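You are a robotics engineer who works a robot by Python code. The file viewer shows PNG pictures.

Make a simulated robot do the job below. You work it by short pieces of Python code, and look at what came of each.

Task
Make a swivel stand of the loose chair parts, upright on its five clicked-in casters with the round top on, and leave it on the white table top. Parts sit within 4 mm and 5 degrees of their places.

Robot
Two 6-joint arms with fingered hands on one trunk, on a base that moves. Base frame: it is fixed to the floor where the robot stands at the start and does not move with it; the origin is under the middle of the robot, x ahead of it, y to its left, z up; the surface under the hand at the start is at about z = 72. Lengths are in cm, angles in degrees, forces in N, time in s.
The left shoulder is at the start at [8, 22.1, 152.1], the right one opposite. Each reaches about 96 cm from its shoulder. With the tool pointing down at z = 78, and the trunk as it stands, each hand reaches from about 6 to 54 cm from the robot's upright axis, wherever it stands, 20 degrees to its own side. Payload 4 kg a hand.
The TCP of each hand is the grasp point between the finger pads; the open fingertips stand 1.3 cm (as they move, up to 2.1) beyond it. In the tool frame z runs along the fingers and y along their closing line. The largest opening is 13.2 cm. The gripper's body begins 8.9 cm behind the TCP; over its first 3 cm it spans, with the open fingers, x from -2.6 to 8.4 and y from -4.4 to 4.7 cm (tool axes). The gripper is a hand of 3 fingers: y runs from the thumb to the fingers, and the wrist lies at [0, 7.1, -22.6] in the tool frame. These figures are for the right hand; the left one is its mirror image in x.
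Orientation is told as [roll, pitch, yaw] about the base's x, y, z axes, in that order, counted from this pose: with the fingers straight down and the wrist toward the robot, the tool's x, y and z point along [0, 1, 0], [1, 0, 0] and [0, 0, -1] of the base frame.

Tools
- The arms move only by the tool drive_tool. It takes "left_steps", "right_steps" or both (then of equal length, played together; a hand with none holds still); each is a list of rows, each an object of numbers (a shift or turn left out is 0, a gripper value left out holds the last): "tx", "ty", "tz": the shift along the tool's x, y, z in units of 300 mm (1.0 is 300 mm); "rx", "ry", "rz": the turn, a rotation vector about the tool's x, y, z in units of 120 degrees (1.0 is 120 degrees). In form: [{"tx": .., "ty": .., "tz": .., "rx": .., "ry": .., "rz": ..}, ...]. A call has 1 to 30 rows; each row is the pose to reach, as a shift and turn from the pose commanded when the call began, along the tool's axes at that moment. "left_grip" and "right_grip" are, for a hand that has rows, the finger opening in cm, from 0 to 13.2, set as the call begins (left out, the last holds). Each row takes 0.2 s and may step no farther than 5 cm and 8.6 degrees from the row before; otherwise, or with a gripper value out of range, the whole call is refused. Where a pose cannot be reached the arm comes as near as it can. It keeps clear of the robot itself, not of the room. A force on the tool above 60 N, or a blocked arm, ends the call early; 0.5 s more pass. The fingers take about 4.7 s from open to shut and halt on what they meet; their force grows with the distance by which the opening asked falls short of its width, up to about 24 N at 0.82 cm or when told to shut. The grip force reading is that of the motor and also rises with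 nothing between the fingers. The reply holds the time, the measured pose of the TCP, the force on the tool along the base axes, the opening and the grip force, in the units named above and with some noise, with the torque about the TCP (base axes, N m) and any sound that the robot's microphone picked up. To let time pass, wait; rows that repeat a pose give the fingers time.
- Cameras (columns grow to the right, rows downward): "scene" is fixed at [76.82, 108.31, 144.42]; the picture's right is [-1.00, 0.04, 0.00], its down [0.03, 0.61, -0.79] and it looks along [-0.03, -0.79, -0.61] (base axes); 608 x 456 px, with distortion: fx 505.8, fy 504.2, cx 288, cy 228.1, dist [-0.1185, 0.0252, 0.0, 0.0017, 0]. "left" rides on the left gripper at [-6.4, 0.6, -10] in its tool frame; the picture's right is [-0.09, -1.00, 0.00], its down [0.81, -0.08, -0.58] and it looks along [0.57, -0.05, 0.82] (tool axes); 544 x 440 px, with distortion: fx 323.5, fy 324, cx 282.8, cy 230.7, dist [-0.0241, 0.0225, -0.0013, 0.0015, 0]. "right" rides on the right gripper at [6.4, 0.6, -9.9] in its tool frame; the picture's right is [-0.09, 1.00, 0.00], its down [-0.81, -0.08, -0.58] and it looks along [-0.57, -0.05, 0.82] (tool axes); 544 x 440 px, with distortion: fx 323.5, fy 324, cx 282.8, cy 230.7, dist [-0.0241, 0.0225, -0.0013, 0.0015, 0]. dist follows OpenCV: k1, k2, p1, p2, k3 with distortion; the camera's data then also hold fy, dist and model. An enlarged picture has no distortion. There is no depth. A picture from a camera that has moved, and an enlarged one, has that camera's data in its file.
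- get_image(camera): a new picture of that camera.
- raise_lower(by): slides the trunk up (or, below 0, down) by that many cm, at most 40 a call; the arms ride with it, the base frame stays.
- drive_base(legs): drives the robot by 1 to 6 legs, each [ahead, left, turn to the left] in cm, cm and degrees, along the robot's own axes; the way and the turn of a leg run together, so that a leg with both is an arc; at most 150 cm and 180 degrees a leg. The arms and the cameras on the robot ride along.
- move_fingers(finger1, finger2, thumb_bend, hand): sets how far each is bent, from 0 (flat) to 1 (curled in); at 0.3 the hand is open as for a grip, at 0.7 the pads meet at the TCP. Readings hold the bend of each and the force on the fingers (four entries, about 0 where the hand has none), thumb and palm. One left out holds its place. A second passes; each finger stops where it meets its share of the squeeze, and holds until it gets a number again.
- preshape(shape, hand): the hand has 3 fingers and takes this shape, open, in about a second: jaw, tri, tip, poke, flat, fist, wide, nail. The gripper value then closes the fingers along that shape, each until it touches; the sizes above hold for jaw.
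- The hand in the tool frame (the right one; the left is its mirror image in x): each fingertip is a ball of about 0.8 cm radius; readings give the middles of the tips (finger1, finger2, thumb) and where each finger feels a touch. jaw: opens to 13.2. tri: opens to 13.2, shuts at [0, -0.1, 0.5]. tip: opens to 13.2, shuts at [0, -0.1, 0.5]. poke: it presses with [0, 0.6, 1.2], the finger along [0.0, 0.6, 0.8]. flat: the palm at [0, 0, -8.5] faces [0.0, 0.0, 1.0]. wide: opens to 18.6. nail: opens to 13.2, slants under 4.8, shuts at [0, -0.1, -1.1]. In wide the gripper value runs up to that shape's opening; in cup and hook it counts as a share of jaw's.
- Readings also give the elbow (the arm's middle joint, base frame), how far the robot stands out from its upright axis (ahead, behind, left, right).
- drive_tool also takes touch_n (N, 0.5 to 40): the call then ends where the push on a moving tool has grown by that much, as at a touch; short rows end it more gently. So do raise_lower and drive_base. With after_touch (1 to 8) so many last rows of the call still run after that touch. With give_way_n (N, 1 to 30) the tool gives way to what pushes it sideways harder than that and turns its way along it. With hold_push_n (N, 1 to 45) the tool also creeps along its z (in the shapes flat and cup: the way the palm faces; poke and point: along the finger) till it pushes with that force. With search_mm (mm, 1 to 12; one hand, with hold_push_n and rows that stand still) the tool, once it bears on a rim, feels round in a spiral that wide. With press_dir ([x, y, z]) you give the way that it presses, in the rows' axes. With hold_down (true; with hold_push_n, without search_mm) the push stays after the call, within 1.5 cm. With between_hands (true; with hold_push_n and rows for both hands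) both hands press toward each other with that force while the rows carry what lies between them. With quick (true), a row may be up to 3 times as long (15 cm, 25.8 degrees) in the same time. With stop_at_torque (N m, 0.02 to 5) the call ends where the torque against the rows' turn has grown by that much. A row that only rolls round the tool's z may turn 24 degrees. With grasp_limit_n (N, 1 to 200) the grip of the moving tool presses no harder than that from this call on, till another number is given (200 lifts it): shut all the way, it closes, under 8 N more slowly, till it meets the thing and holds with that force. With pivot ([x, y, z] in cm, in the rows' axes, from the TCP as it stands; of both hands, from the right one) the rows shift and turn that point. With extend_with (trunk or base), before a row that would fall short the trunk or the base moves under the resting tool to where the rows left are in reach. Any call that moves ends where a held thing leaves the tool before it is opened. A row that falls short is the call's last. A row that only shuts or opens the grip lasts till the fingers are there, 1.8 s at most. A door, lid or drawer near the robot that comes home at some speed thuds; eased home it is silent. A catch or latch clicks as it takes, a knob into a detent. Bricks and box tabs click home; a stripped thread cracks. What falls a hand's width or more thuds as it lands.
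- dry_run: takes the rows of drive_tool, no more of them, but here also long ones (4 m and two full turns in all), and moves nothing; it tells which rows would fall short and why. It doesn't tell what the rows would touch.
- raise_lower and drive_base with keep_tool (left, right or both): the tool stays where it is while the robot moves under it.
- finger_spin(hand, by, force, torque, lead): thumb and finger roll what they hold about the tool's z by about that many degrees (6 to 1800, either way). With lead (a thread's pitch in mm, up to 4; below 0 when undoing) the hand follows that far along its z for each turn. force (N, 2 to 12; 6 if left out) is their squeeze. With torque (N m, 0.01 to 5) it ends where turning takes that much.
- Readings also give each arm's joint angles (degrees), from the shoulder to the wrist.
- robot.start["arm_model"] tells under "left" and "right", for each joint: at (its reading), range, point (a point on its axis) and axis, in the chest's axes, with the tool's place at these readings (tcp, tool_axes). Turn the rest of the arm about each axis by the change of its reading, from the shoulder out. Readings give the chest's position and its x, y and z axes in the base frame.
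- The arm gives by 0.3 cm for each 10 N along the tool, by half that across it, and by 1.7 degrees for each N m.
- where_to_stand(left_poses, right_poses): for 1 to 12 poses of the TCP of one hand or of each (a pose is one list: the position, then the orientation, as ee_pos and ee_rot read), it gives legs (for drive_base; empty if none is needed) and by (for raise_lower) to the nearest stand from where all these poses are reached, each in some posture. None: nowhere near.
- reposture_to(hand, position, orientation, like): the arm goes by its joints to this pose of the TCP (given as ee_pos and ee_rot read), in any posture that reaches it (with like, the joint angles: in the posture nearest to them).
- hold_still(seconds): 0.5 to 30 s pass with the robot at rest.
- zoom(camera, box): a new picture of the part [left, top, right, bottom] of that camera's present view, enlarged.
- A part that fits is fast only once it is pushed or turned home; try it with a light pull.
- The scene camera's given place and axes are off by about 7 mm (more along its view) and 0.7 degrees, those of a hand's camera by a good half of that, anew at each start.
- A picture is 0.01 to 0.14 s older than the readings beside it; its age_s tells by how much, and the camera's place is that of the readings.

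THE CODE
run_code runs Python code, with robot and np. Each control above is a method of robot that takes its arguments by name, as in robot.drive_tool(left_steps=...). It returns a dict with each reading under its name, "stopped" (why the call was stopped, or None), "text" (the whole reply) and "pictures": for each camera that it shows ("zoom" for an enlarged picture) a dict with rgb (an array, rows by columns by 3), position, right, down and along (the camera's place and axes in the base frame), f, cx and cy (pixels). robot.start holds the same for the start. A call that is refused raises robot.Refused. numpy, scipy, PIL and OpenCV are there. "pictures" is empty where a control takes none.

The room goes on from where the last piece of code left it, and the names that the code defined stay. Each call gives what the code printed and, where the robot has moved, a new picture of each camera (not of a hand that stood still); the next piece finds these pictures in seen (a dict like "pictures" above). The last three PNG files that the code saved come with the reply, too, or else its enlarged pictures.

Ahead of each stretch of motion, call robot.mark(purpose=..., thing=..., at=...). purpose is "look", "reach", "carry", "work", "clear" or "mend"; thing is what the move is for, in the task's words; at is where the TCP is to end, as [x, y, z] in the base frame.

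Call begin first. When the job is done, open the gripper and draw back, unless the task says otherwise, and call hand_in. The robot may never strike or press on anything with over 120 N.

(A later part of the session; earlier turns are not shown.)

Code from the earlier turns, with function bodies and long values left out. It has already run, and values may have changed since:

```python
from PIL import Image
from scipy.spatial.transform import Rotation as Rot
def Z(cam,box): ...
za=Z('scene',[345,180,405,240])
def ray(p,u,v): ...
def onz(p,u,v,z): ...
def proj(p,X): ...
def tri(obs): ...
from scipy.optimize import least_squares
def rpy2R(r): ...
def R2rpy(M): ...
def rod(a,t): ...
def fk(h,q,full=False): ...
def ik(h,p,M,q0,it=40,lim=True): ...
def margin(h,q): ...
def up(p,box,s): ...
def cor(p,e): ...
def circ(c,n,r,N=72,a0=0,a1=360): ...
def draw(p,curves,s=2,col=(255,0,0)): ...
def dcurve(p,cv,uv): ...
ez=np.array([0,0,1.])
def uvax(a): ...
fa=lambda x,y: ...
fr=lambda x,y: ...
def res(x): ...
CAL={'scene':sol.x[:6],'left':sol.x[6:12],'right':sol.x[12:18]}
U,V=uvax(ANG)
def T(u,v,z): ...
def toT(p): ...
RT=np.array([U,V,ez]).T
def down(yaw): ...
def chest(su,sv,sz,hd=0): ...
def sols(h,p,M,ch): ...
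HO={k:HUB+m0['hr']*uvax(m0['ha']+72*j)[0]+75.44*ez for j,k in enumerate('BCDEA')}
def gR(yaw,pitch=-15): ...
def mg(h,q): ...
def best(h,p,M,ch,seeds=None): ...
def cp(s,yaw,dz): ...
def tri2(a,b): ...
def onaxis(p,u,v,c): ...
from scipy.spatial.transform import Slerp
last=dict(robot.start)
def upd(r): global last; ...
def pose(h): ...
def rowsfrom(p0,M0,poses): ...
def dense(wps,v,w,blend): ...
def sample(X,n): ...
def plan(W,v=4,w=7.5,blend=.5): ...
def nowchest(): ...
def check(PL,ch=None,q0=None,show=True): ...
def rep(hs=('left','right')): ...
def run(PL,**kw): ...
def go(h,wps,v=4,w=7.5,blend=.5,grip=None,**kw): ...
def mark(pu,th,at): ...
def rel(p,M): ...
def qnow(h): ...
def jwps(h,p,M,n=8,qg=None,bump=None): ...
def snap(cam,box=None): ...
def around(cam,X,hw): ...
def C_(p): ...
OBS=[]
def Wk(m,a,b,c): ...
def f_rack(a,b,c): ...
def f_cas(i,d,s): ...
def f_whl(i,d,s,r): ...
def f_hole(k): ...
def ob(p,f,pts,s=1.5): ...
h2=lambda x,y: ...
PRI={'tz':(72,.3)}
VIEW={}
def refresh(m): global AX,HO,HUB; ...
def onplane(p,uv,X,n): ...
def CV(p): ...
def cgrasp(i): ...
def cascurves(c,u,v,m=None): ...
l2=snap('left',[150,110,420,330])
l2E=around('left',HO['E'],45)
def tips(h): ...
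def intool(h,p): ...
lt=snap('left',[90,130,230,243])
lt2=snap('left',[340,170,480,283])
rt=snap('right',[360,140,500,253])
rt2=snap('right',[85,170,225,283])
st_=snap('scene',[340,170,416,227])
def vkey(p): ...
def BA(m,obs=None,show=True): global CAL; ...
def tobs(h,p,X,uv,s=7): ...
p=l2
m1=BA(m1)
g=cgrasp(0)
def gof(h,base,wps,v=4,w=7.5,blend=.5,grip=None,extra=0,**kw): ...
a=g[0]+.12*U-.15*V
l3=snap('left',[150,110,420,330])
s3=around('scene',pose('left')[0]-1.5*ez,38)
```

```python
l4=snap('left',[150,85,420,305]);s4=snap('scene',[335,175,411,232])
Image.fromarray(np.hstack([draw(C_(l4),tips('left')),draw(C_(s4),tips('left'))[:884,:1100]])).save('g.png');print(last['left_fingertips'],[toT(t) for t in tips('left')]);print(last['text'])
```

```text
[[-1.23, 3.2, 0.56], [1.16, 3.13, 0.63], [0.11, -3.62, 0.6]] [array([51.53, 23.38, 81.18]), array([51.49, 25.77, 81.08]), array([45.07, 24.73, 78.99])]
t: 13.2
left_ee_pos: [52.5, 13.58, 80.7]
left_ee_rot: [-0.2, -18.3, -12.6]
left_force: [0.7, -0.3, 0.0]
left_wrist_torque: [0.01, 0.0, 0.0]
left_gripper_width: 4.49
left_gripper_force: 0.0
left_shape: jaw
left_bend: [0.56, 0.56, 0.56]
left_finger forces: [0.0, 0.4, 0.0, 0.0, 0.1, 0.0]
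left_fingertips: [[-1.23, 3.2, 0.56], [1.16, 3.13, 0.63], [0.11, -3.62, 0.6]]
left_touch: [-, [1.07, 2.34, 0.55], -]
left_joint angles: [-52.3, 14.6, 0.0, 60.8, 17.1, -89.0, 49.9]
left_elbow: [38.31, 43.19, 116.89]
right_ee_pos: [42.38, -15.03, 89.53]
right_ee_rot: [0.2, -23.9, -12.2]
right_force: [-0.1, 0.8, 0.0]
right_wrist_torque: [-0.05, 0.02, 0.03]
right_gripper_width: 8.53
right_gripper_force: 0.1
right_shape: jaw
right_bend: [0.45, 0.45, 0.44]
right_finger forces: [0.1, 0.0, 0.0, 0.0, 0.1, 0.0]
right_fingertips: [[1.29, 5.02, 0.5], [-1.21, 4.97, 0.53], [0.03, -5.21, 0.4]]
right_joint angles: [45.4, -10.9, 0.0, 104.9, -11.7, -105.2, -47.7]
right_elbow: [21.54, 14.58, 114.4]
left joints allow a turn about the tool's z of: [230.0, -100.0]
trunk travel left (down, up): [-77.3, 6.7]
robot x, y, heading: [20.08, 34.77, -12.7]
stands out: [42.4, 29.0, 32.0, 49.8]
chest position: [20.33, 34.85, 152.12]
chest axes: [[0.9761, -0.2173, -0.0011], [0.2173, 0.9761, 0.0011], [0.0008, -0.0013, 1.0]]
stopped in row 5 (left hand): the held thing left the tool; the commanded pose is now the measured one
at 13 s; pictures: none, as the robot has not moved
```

View /workdir/runs/start0/g.png

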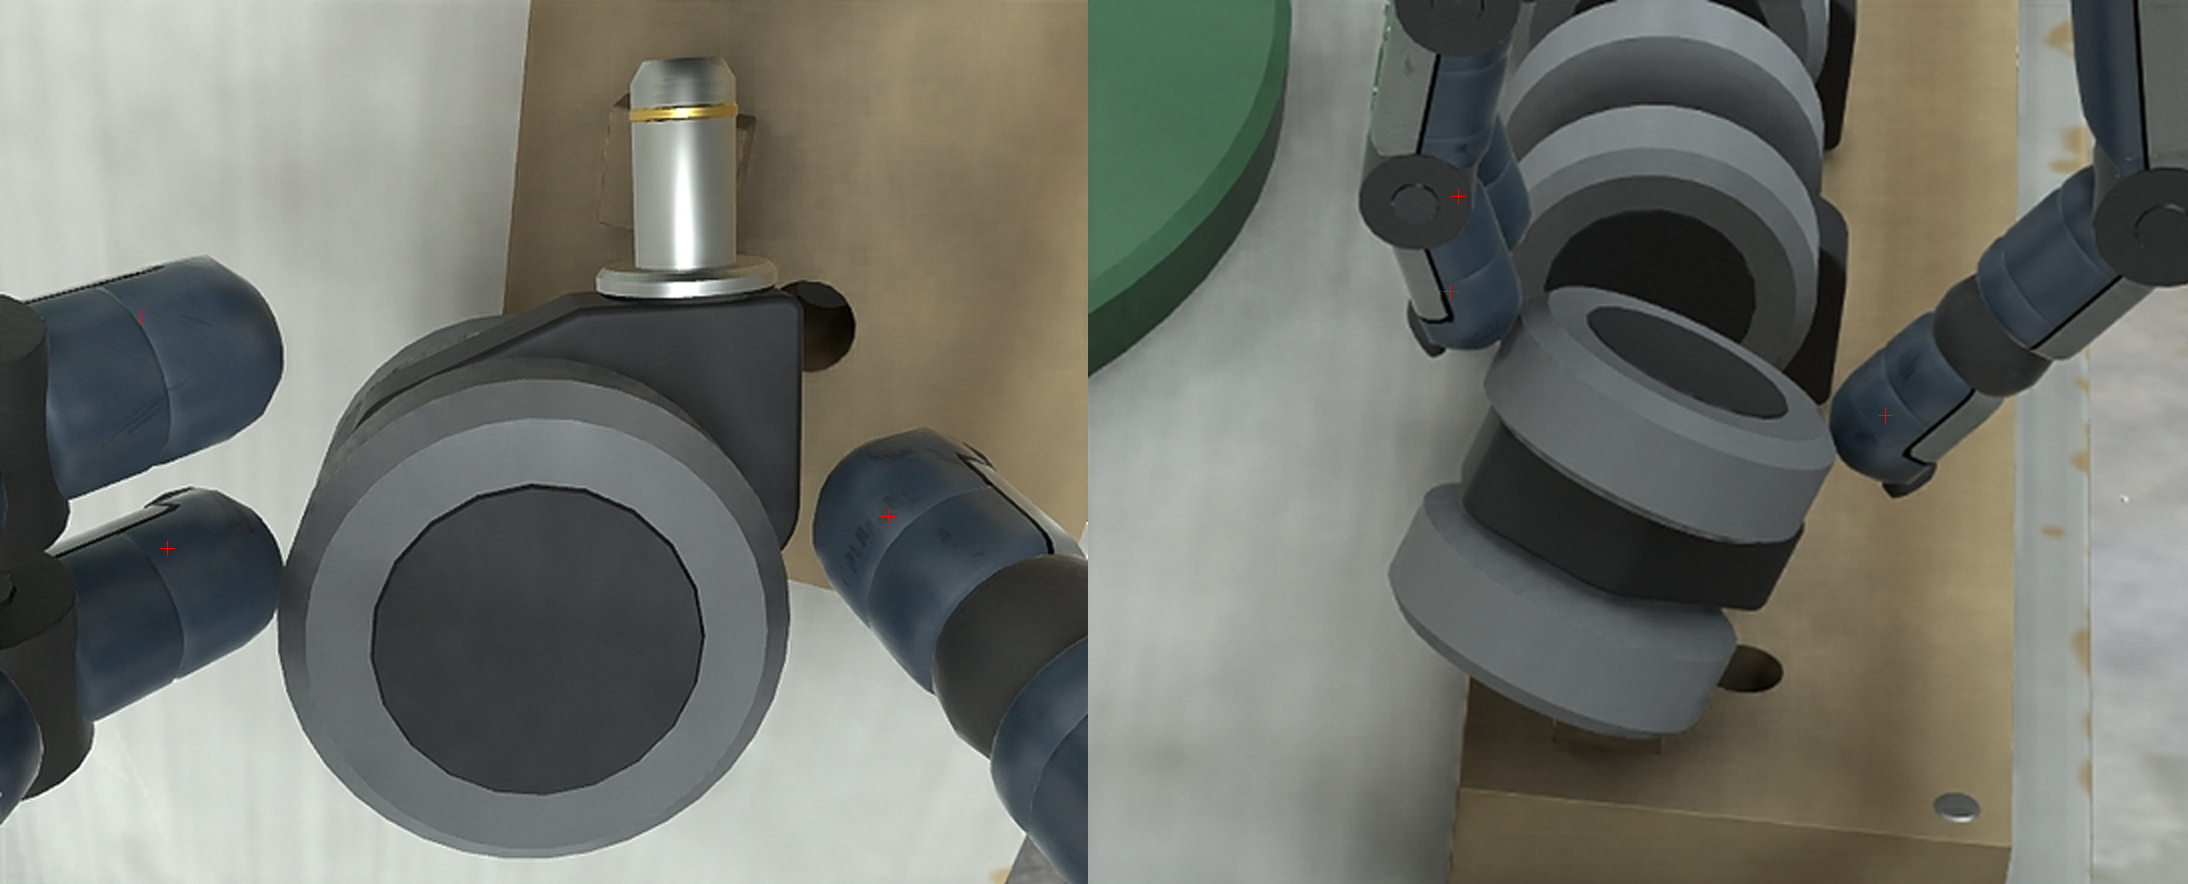

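```python
def fitcaster(obs,c0,R0_,pts=(),show=True,prior=None):
    # caster frame: x from stem to axle, y along axle, z away from the stem tip; origin at axle middle
    def res(x):
        c=c0+x[:3];M=Rot.from_rotvec(x[3:6]).as_matrix()@R0_;r=[]
        for p,d,rr,uvs in obs:
            cv=circ(c+d*M[:,1],M[:,1],rr)
            r+=[dcurve(p,cv,q) for q in uvs]
        for p,X,uv in pts:r+=list(proj(p,c+M@np.array(X))[0]-uv)
        return np.r_[r,x[:3]*.3,x[3:]*(prior or 1)]
    s=least_squares(res,np.zeros(6),loss='soft_l1',f_scale=2)
    if show:print('res',s.fun.round(1))
    return c0+s.x[:3],Rot.from_rotvec(s.x[3:]).as_matrix()@R0_
a,b=C_(l4),C_(s4);H2=lambda L_:[h2(*q) for q in L_]
obs=[(a,-2.53,1.57,H2([(372,640),(705,637),(540,486),(536,795)])),(a,-2.19,2.49,H2([(279,620),(790,630),(540,378),(530,857)])),
 (b,-2.53,1.57,H2([(1587,315),(1788,408)])),(b,-1,2.49,H2([(1485,385),(1803,522),(1650,520)])),(b,-2.19,2.49,H2([(1523,308),(1835,450),(1680,445)])),(b,1,2.49,H2([(1424,500),(1736,640),(1580,637)])),(b,2.19,2.49,H2([(1389,572),(1704,712)]))]
Rg=RT@rod([0,1,0],-20)@rod([1,0,0],-90)
cc,CM=fitcaster(obs,T(49,25,78),Rg,pts=[(a,(-2,0,-3.2),h2(686,273))])
print(toT(cc));print(RT.T@CM)
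p,M=pose('left');print('in tool',M.T@(cc-p));print(M.T@CM);print('tips in caster',[CM.T@(t-cc) for t in tips('left')])
print('stem tip',CM.T@(onplane(a,h2(682,66),cc,CM[:,1])-cc))
for uv in [(532,68),(683,95),(513,87)]:print('support',toT(onz(CV(l2),*h2(*uv),74.34)))
print([toT(onz(CV(za),*fa(*uv),74.34)) for uv in [(180,786),(308,800)]],toT(onz(CV(za),*fa(185,742),75.04)))
cv_=cascurves(cc,CM[:,0],CM[:,1]);low=circ(cc+2.5*CM[:,1],CM[:,1],2.5);print('lowest',toT(low[low[:,2].argmin()]))
Image.fromarray(np.hstack([draw(a,cv_),draw(b,cv_)[:884,:900]])).resize((1491,663)).save('h.png')
```

```text
res [ 0.5 -3.8 -1.  -1.4  1.1 -4.2 -1.9 -0.9 -5.   1.1 -2.1 -2.1 -1.2 -2.8  0.3 -1.8 -2.7 -0.3 -0.9 -1.7 -2.3  1.1 -2.9  0.1  0.6  0.1  0.2 -0.1  0.2]
[48.8  26.92 78.17]
[[ 0.91  0.34 -0.22]
 [ 0.13  0.28  0.95]
 [ 0.39 -0.9   0.21]]
in tool [ 2.31 -0.34  2.55]
[[ 0.13  0.28  0.95]
 [ 0.99  0.05 -0.15]
 [-0.08  0.96 -0.27]]
tips in caster [array([ 3.2 , -2.74, -3.35]), array([ 3.44, -2.  , -1.09]), array([-3.37, -2.63, -1.08])]
stem tip [-1.96  0.   -5.21]
support [49.25 22.53 74.34]
support [47.73 22.53 74.34]
support [49.43 22.76 74.34]
[array([49.27, 27.22, 74.34]), array([47.7 , 27.24, 74.34])] [49.28 27.25 75.04]
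lowest [47.88 26.26 74.82]
at 13 s; pictures: h.png
```

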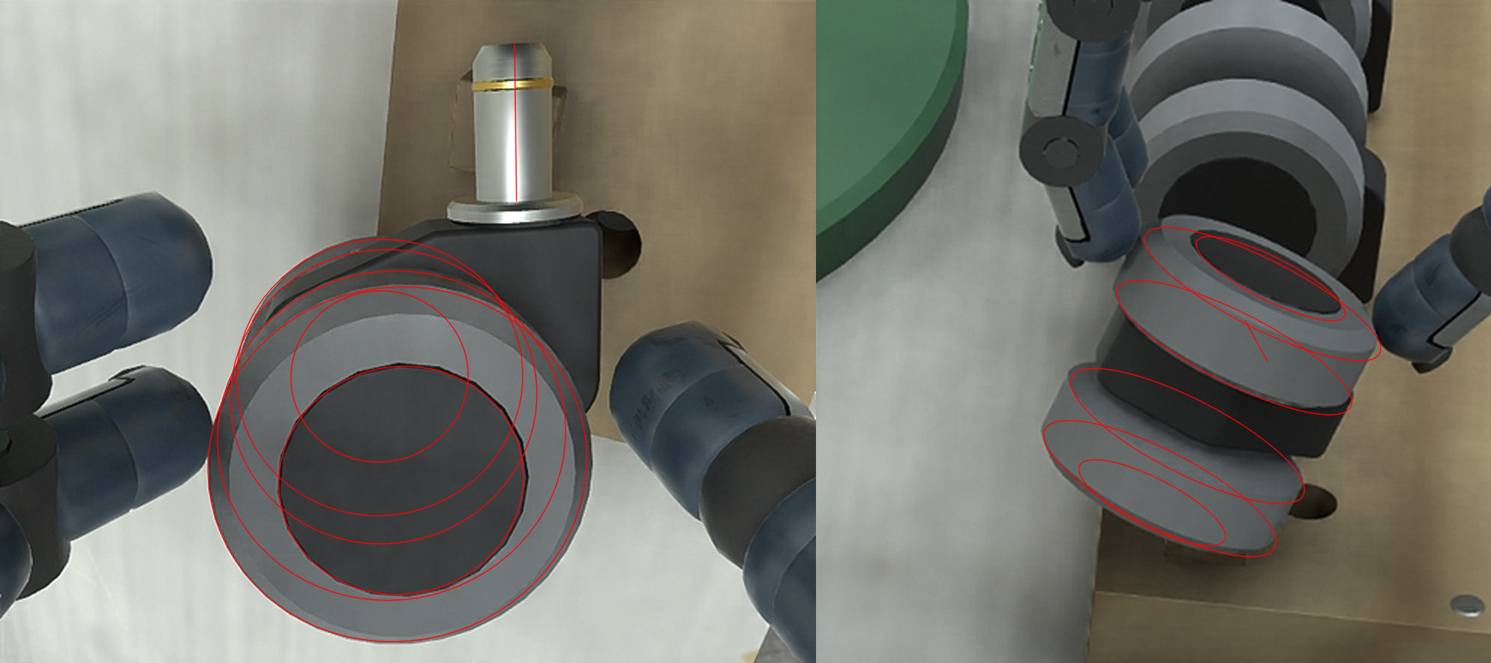

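```python
r=robot.get_image(camera='left');print(r['text']);print(r['pictures']['left']['position'],l4['position'],seen['left']['position'])
```

```text
taken
[48.49  7.96 90.32] [48.49  7.96 90.32] [48.49  7.96 90.32]
at 13 s; pictures: none, as the robot has not moved
```

```python
mark('mend','caster',pose('left')[0])
upd(robot.hold_still(seconds=0.5));rep('left');print(last['left_fingertips'],last.get('left_touch'),last['left_bend'])
l5=snap('left',[150,85,420,305]);s5=snap('scene',[335,175,411,232])
tc=lambda p:[circ(t,t-p['position'],.8) for t in tips('left')]
Image.fromarray(np.hstack([draw(C_(l5),cv_+tc(l5)),draw(C_(s5),cv_+tc(s5))[:884,:900]])).save('i.png')
```

```text
left T [48.3  24.66 80.69] rot [-0.2, -18.2, -12.5] F [0.6, -0.3, -0.2] tq [0.0, 0.0, 0.05] w 4.15 0.1 ff [0.1, 1.0, 0.0, 0.1, 1.3, 0.0] q [-52.3  14.6  60.8  17.1 -89.   49.9]
t 13.9 stopped None chest [20.34, 34.84, 152.12] | []
[[-1.19, 2.82, 0.47], [1.15, 2.89, 0.58], [0.01, -3.01, 0.43]] [None, [1.17, 2.17, 0.5], [0.32, -2.33, 0.82]] [0.58, 0.57, 0.57]
at 14 s; pictures: scene, left, i.png
```

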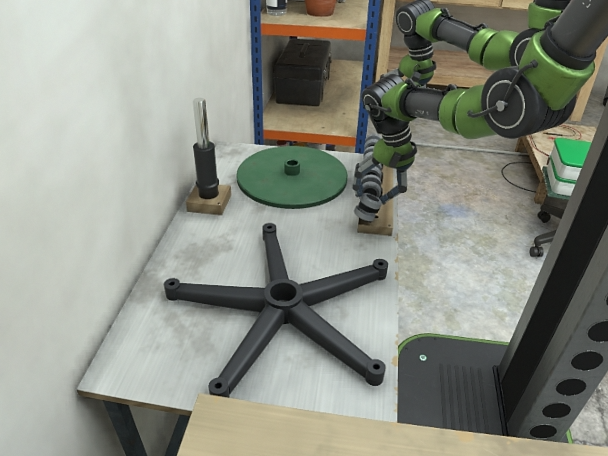

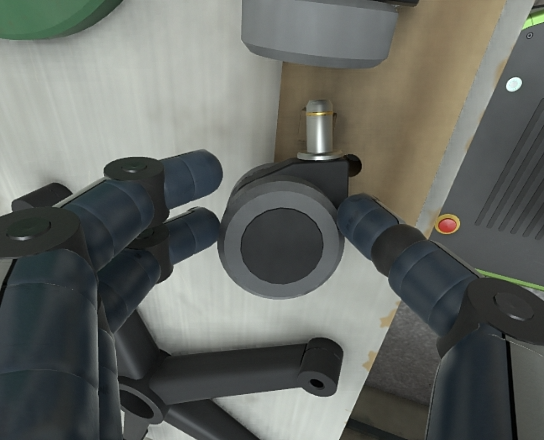

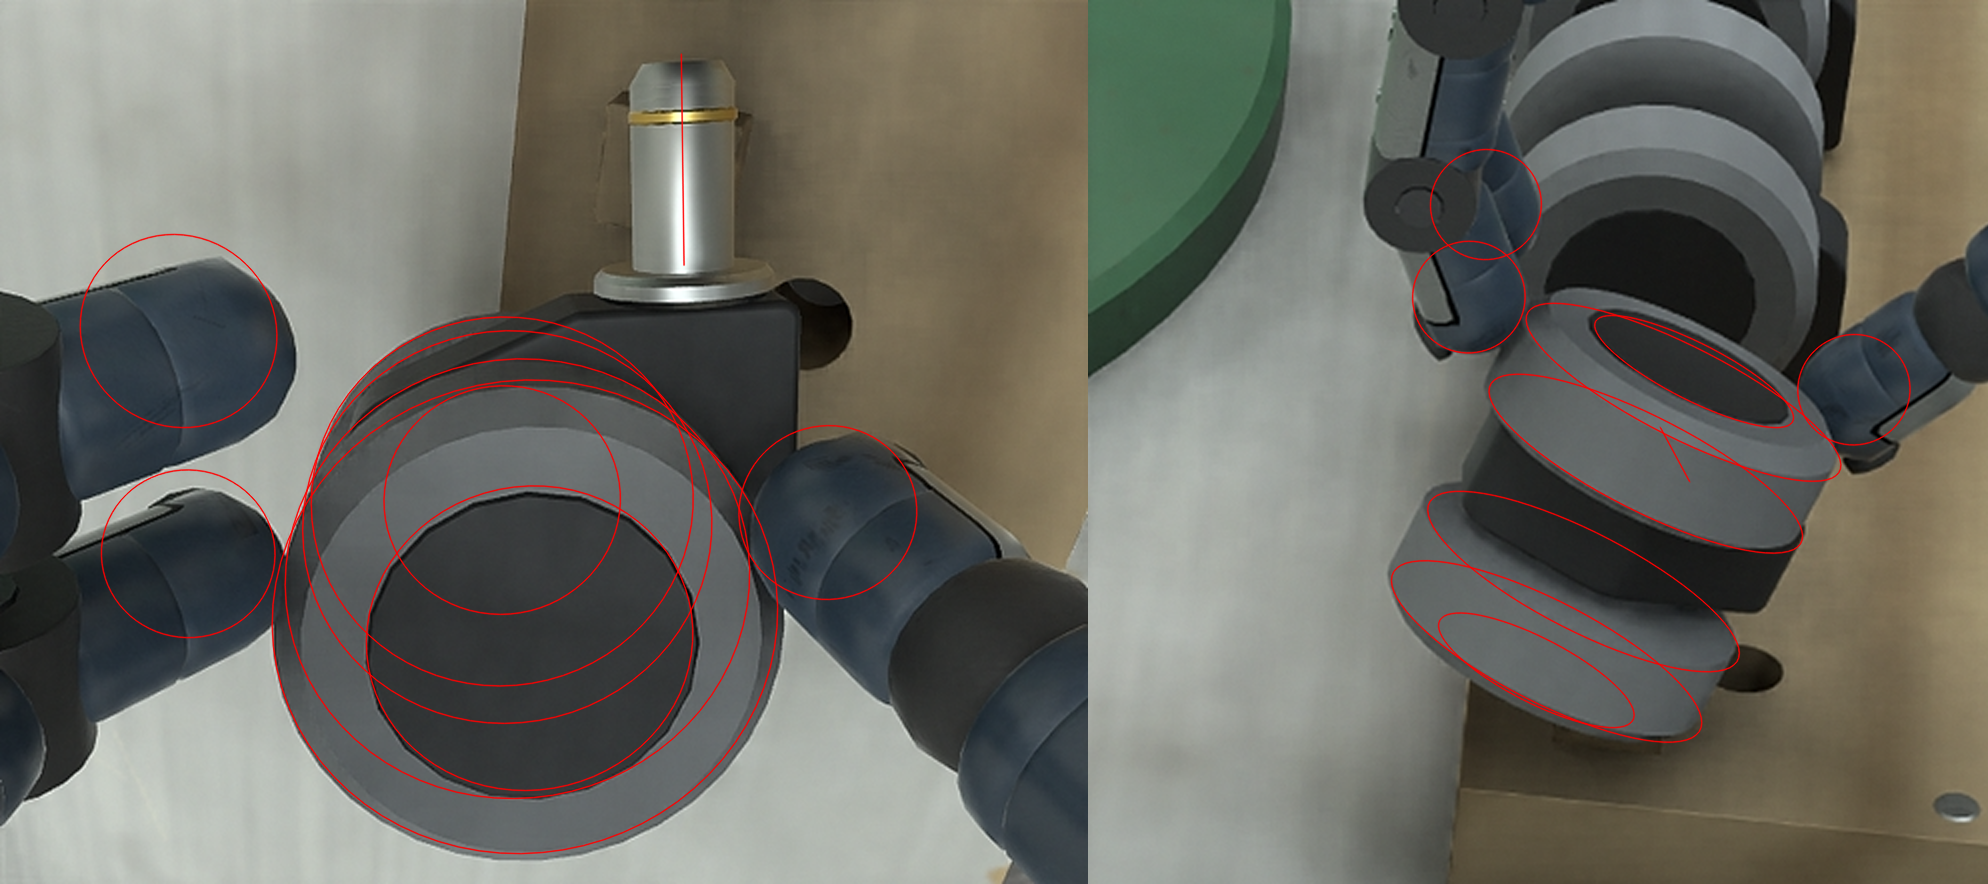

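View /workdir/runs/start0/i.png

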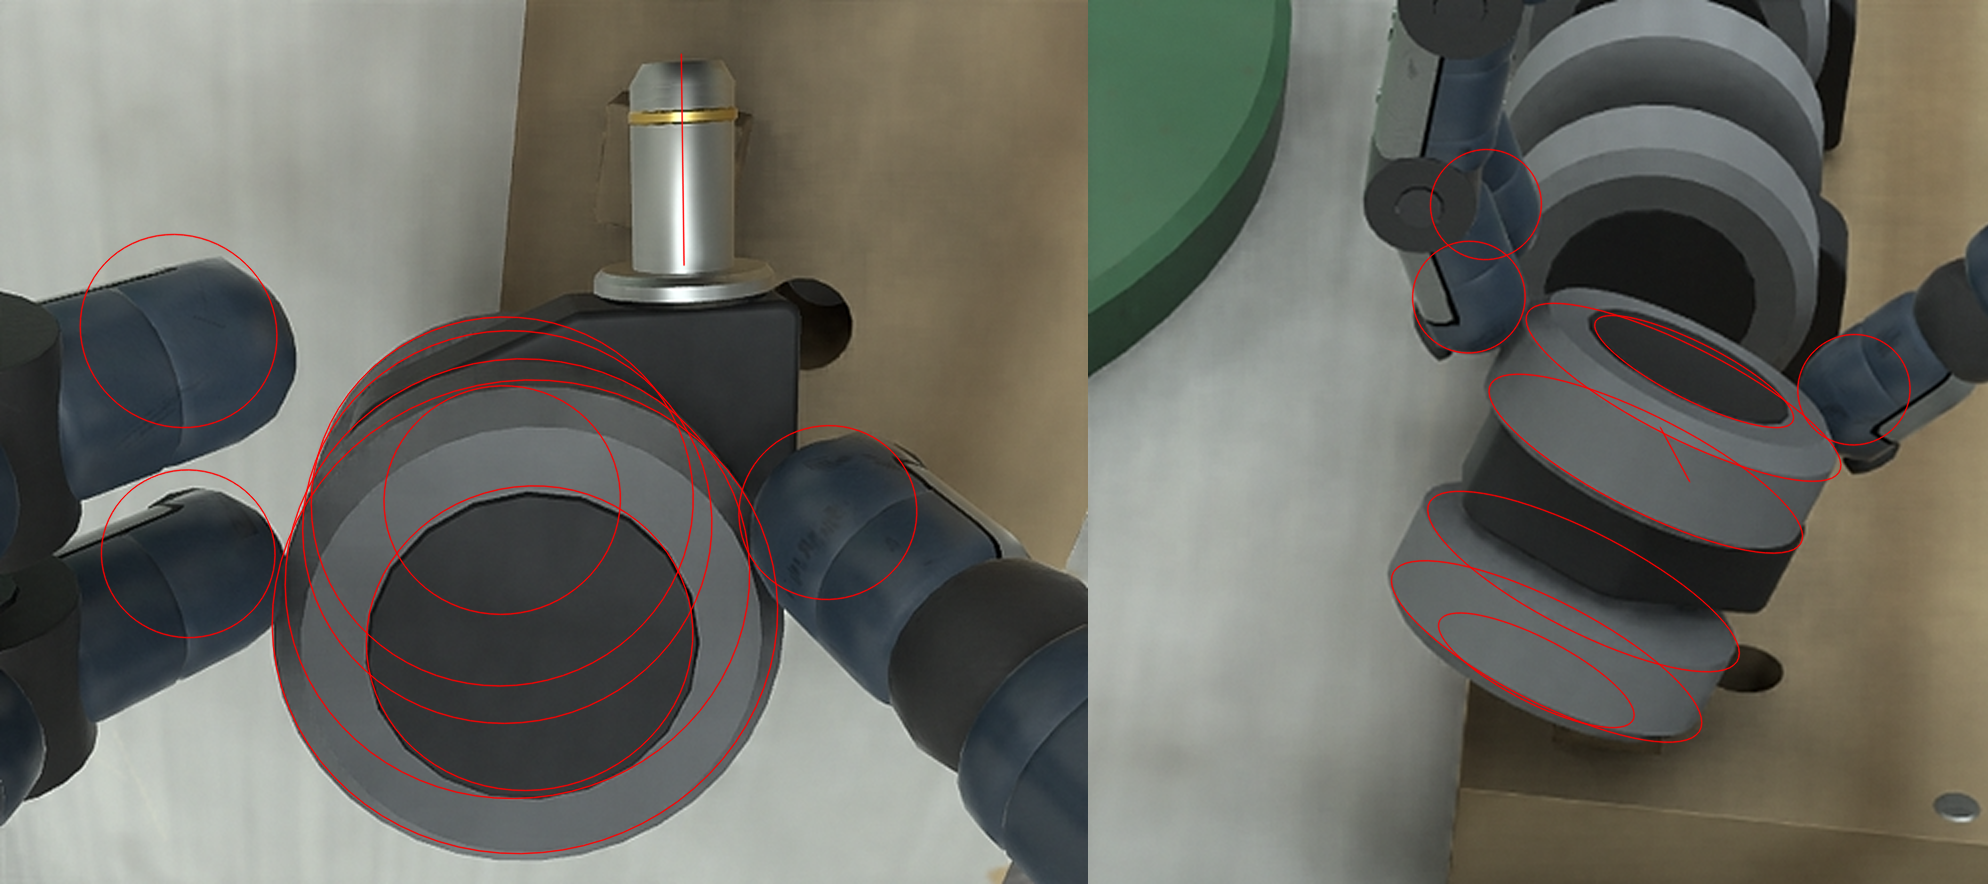

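```python
p,M=pose('left');cc2=cc+.05*M[:,0]+.03*M[:,1]
f2t=np.array([1.18,2.85,.52]);f2=CM.T@(p+M@f2t-cc2);az0=np.degrees(np.arctan2(f2[2],f2[0]));rad=np.hypot(f2[0],f2[2]);print(f2,az0,rad)
azy=az0-8-21.3
yy=CM@np.array([np.cos(np.radians(azy)),0,np.sin(np.radians(azy))]);zz=CM[:,1];Mf=np.array([np.cross(yy,zz),yy,zz]).T
sl=Slerp([0,1],Rot.from_matrix([M,Mf]));wps=[]
for s in np.linspace(0,1,9)[1:]:
    A=sl(s).as_matrix();az=np.radians(az0-8*s)
    f=cc2+CM@np.array([rad*np.cos(az),f2[1]+s*(-1.6-f2[1]),rad*np.sin(az)]);wps.append((f-A@f2t,A))
    print([ (CM.T@(wps[-1][0]+A@np.array(t)-cc2)).round(2) for t in ([-1.18,2.85,.52],[0,-4.1,.42])])
PL=plan({'left':wps},w=6,blend=0);check(PL);print(R2rpy(Mf))
print(robot.dry_run(left_steps=rowsfrom(p,M,PL['left']))['text'])
```

```text
[ 3.12 -2.11 -1.  ] -17.793897076740944 3.2740766005916213
[array([ 2.59, -2.64, -3.28]), array([-3.91, -2.65, -0.56])]
[array([ 2.38, -2.49, -3.3 ]), array([-3.87, -2.46, -0.04])]
[array([ 2.16, -2.35, -3.3 ]), array([-3.79, -2.28,  0.48])]
[array([ 1.96, -2.2 , -3.28]), array([-3.65, -2.12,  0.99])]
[array([ 1.76, -2.05, -3.25]), array([-3.47, -1.99,  1.49])]
[array([ 1.57, -1.9 , -3.19]), array([-3.24, -1.87,  1.97])]
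[array([ 1.39, -1.75, -3.12]), array([-2.96, -1.77,  2.43])]
[array([ 1.22, -1.6 , -3.03]), array([-2.65, -1.7 ,  2.86])]
left 9 rows err 0.19 margin 0 maxstep 11.0 end [-60.  39.  15.  -5. -93.  34.]
[ 25.45  -6.5  -50.4 ]
every row is in reach
left fingertips at the last pose, as now bent (base frame): [[53.9, 12.4, 79.5], [55.6, 13.8, 80.5], [51.0, 17.6, 79.4]]
at 14 s; pictures: scene
```

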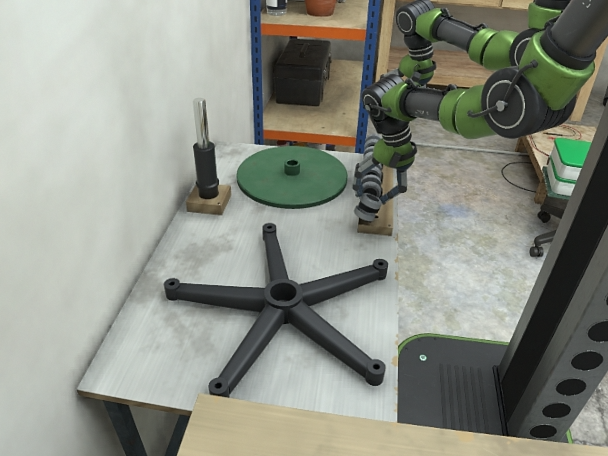

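```python
Mf2=rod(U,-3.5)@Mf
sl=Slerp([0,1],Rot.from_matrix([M,Mf2]));wps=[]
for s in np.linspace(0,1,9)[1:]:
    A=sl(s).as_matrix();az=np.radians(az0-8*s)
    f=cc2+CM@np.array([rad*np.cos(az),f2[1]+s*(-1.55-f2[1]),rad*np.sin(az)]);wps.append((f-A@f2t,A))
print([ (CM.T@(wps[-1][0]+A@np.array(t)-cc2)).round(2) for t in ([-1.18,2.85,.52],[0,-3.6,.42])])
PL=plan({'left':wps},w=5.5,blend=0);check(PL)
mark('mend','caster',wps[-1][0])
r=robot.move_fingers(hand='left',thumb_bend=0.51);print(r['left_fingertips'],r['left_finger forces'],r['stopped'])
pic=snap('left');d=np.abs(pic['rgb'][200:290,250:320].astype(float).mean(2)-seen['left']['rgb'][200:290,250:320].mean(2)).mean();print('change',d)
if d<12:
    run(PL);print(last['left_fingertips'],last.get('left_touch'))
else: upd(r)
l6=snap('left',[150,85,420,305]);s6=snap('scene',[335,175,411,232])
Image.fromarray(np.hstack([draw(C_(l6),cv_),draw(C_(s6),cv_)[:884,:900]])).save('j.png')
```

```text
[array([ 1.25, -1.66, -3.06]), array([-2.39, -1.51,  2.39])]
left 9 rows err 0.02 margin 16 maxstep 5.0 end [-59.  31.  31.  -4. -98.  32.]
[[-1.19, 2.82, 0.47], [1.27, 3.01, 0.51], [-0.02, -3.85, 0.47]] [0.0, 0.0, 0.0, 0.1, 0.1, 0.0] None
change 8.451746031746032
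left T [48.18 26.28 80.17] rot [22.7, -8.6, -50.0] F [0.7, -0.4, 0.2] tq [0.01, 0.02, -0.01] w 5.33 0.4 ff [0.0, 0.1, 0.1, 0.0, 0.1, 0.0] q [-59.3  31.3  29.1  -4.5 -97.5  32.6]
t 17.4 stopped None chest [20.21, 34.84, 152.05] | ["left joints allow a turn about the tool's z of: [10.0, -140.0]"]
[[-1.19, 2.82, 0.47], [1.29, 2.83, 0.56], [-0.02, -3.85, 0.47]] [None, [1.17, 2.17, 0.5], [0.32, -2.33, 0.82]]
at 17 s; pictures: scene, left, j.png
```

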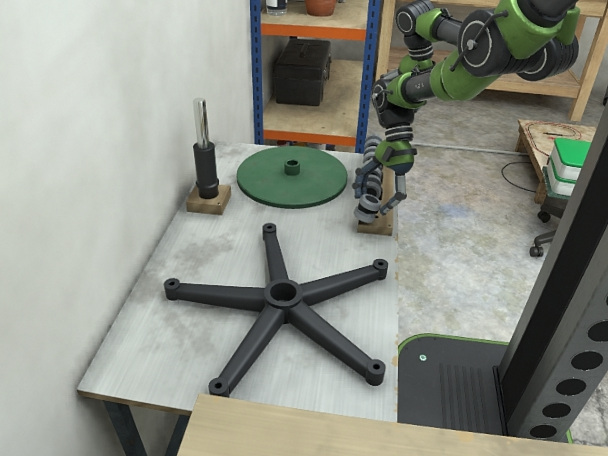

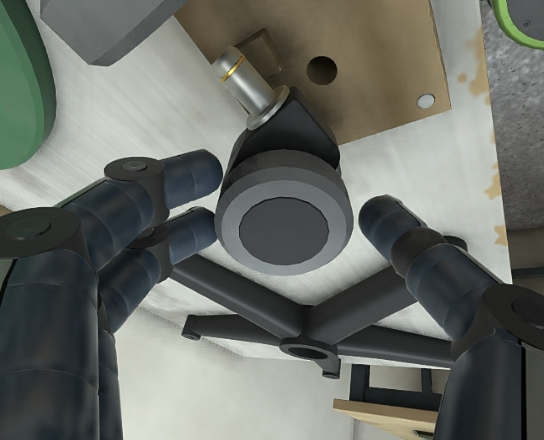

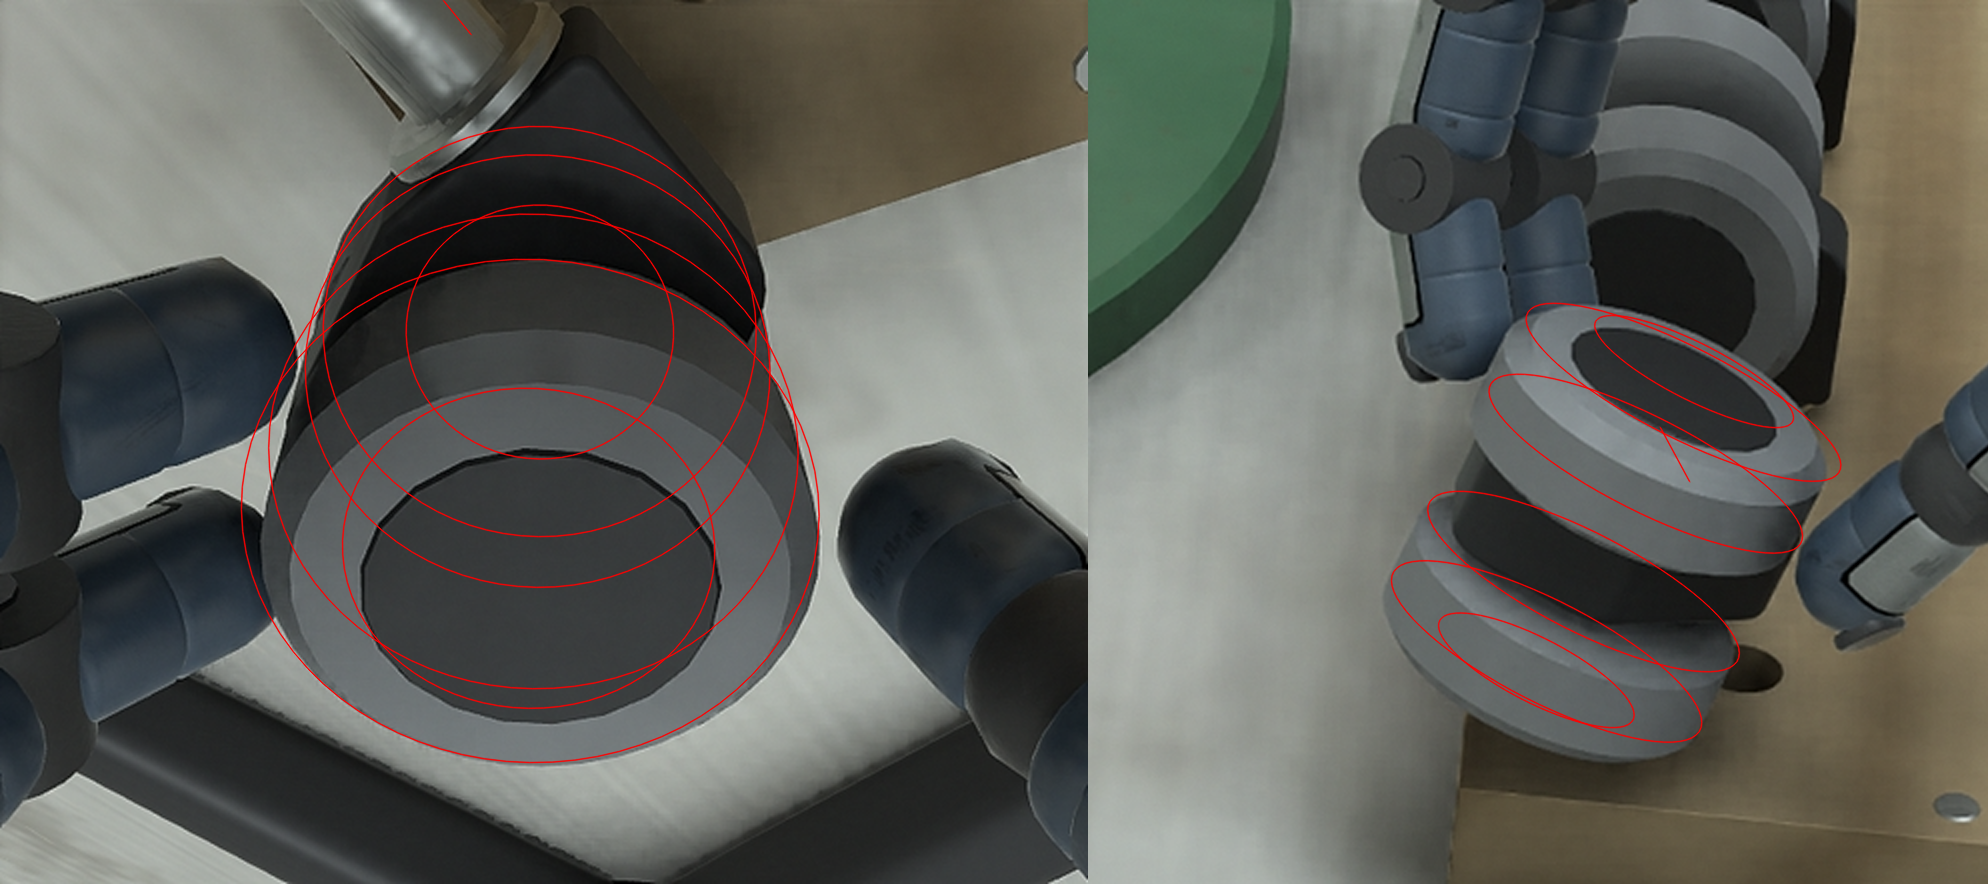

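```python
def upd(r):
    global last
    last=dict(r);return r
a,b=C_(l6),C_(s6)
obs=[(a,-2.6,1.57,H2([(362,590),(720,590),(540,455),(540,723)])),(a,-2.19,2.49,H2([(261,570),(818,560),(540,329)])),(a,-1,2.49,H2([(540,260)])),
 (b,-2.6,1.57,H2([(1572,350),(1777,428),(1690,350),(1660,425)])),(b,-1,2.49,H2([(1471,415),(1795,540),(1640,552)])),(b,-2.19,2.49,H2([(1502,345),(1826,462)])),(b,1,2.49,H2([(1416,520),(1736,650),(1580,665)])),(b,2.19,2.49,H2([(1383,592),(1703,722)]))]
cc3,CM3=fitcaster(obs,cc,CM,pts=[(C_(dict(seen['left'],cam='left')),(-2,0,-4.6),(232,68))])
print(toT(cc3));print(RT.T@CM3)
p,M=pose('left');print('in tool',M.T@(cc3-p));print(M.T@CM3);print('tips in caster',[CM3.T@(t-cc3) for t in tips('left')])
low=circ(cc3+2.5*CM3[:,1],CM3[:,1],2.5);print('lowest',toT(low[low[:,2].argmin()]))
```

```text
res [ 1.9 -1.4 -0.2  2.9 -0.3 -0.9  0.8  0.5 -1.9  1.3  2.3 -0.1 -0.2 -1.   2.9 -1.2 -0.  -1.7 -0.2  3.8 -1.5 -0.4  0.5  1.7  0.1  0.1 -0.  -0.1  0.1  0. ]
[48.92 27.16 78.06]
[[ 0.93  0.3  -0.22]
 [ 0.18  0.16  0.97]
 [ 0.32 -0.94  0.09]]
in tool [ 0.25 -0.27  2.38]
[[ 0.74 -0.08  0.67]
 [ 0.67 -0.   -0.74]
 [ 0.06  1.    0.05]]
tips in caster [array([ 0.87, -1.79, -3.36]), array([ 2.72, -1.91, -1.71]), array([-2.72, -1.87,  2.38])]
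lowest [47.6  26.43 74.86]
at 17 s; pictures: none, as the robot has not moved
```

```python
g=(p+M@np.array([.35,-.1,.3]),M)
run({'left':[g]*2})
upd(robot.drive_tool(left_steps=[{}]*5,left_grip=0,grasp_limit_n=8));rep('left');print(last['left_fingertips'],last.get('left_touch'))
```

```text
left T [48.36 26.64 79.88] rot [22.7, -8.4, -50.3] F [1.3, -0.5, -0.2] tq [0.03, 0.02, -0.01] w 5.34 0.0 ff [0.1, 0.2, 0.1, 0.1, 0.1, 0.0] q [-58.9  31.   29.3  -4.8 -97.3  32.1]
t 18.2 stopped None chest [20.2, 34.86, 152.05] | ["left joints allow a turn about the tool's z of: [10.0, -140.0]"]
left T [48.36 26.64 79.89] rot [22.8, -8.7, -50.2] F [0.4, -0.3, 1.1] tq [0.02, -0.02, 0.01] w 4.11 8.0 ff [2.9, 4.3, 0.1, 0.0, 6.7, 0.0] q [-58.9  31.   29.3  -4.9 -97.3  32.1]
t 20.2 stopped None chest [20.21, 34.86, 152.05] | ["left joints allow a turn about the tool's z of: [10.0, -140.0]"]
[[-1.21, 2.2, 0.51], [1.24, 2.61, 0.56], [0.03, -3.39, 0.33]] [[-0.81, 1.68, 0.58], [0.94, 2.07, 0.78], [0.1, -2.83, 0.54]]
at 20 s; pictures: scene, left
```

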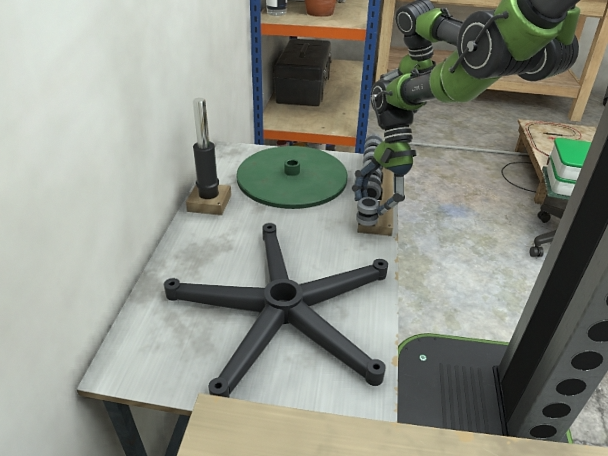

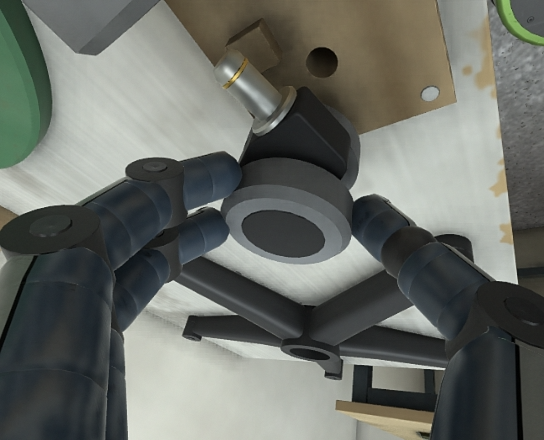

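```python
l7=snap('left',[150,50,420,270]);s7=snap('scene',[335,178,411,235])
Image.fromarray(np.hstack([draw(C_(l7),tc(l7)),draw(C_(s7),tc(s7))[:884,:1000]])).save('k.png')
```

```text
at 20 s; pictures: none, as the robot has not moved
```

View /workdir/runs/start0/k.png

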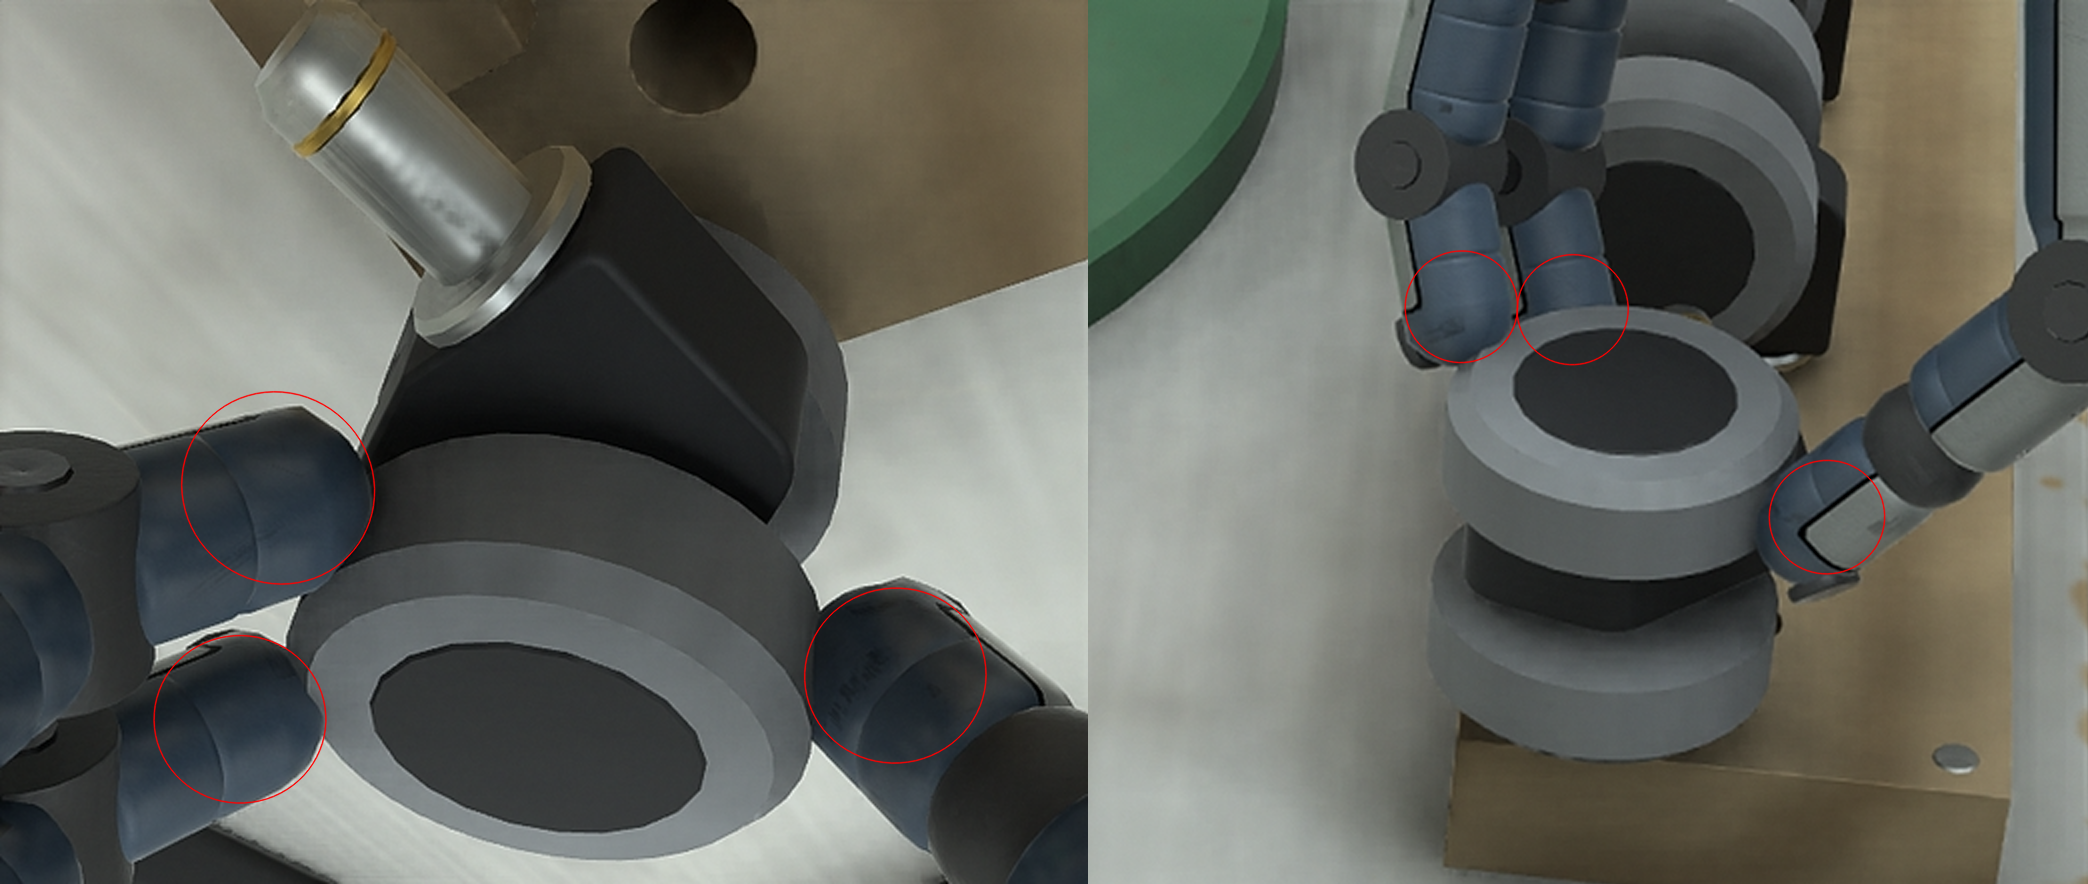

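```python
a,b=C_(l7),C_(s7)
obs=[(a,-2.6,1.57,H2([(370,712),(707,765),(530,650),(580,833)])),(a,-2.19,2.49,H2([(286,640),(812,745),(510,542)])),(a,-1,2.49,H2([(530,433)])),
 (b,-2.6,1.57,H2([(1513,385),(1736,398),(1630,329),(1622,454)])),(b,-1,2.49,H2([(1443,470),(1625,579)])),(b,-2.19,2.49,H2([(1448,400),(1799,425),(1625,510)])),(b,1,2.49,H2([(1431,580),(1777,600),(1610,692)])),(b,2.19,2.49,H2([(1427,645),(1600,760)]))]
cc4,CM4=fitcaster(obs,cc3,rod(V,15)@CM3,pts=[(a,(-2,0,-3.2),h2(497,240))])
print(toT(cc4));print(RT.T@CM4)
p,M=pose('left');print('in tool',M.T@(cc4-p));print(M.T@CM4);print('tips in caster',[CM4.T@(t-cc4) for t in tips('left')]);print('touch',[CM4.T@(p+M@np.array(t)-cc4) for t in last['left_touch']])
low=circ(cc4+2.5*CM4[:,1],CM4[:,1],2.5);print('lowest',toT(low[low[:,2].argmin()]))
```

```text
res [-0.8 -2.1 -1.7  1.3 -1.5 -1.3  0.7 -0.4 -0.9  0.8  1.9 -1.8  0.9  1.3  0.3  0.7  1.3 -0.1  0.5  1.5  0.8  0.6 -0.1 -6.1 -0.   0.1 -0.2 -0.1  0.1  0. ]
[48.76 27.6  77.54]
[[ 0.98 -0.02 -0.21]
 [ 0.21 -0.    0.98]
 [-0.02 -1.   -0.  ]]
in tool [ 0.04 -0.62  2.49]
[[ 0.66 -0.39  0.64]
 [ 0.63 -0.16 -0.76]
 [ 0.4   0.9   0.14]]
tips in caster [array([ 0.16, -1.76, -3.21]), array([ 2.06, -2.74, -1.95]), array([-2.63, -1.5 ,  1.78])]
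touch [array([ 0.12, -1.77, -2.56]), array([ 1.61, -2.34, -1.71]), array([-2.15, -1.43,  1.43])]
lowest [51.14 28.24 75.  ]
at 20 s; pictures: none, as the robot has not moved
```

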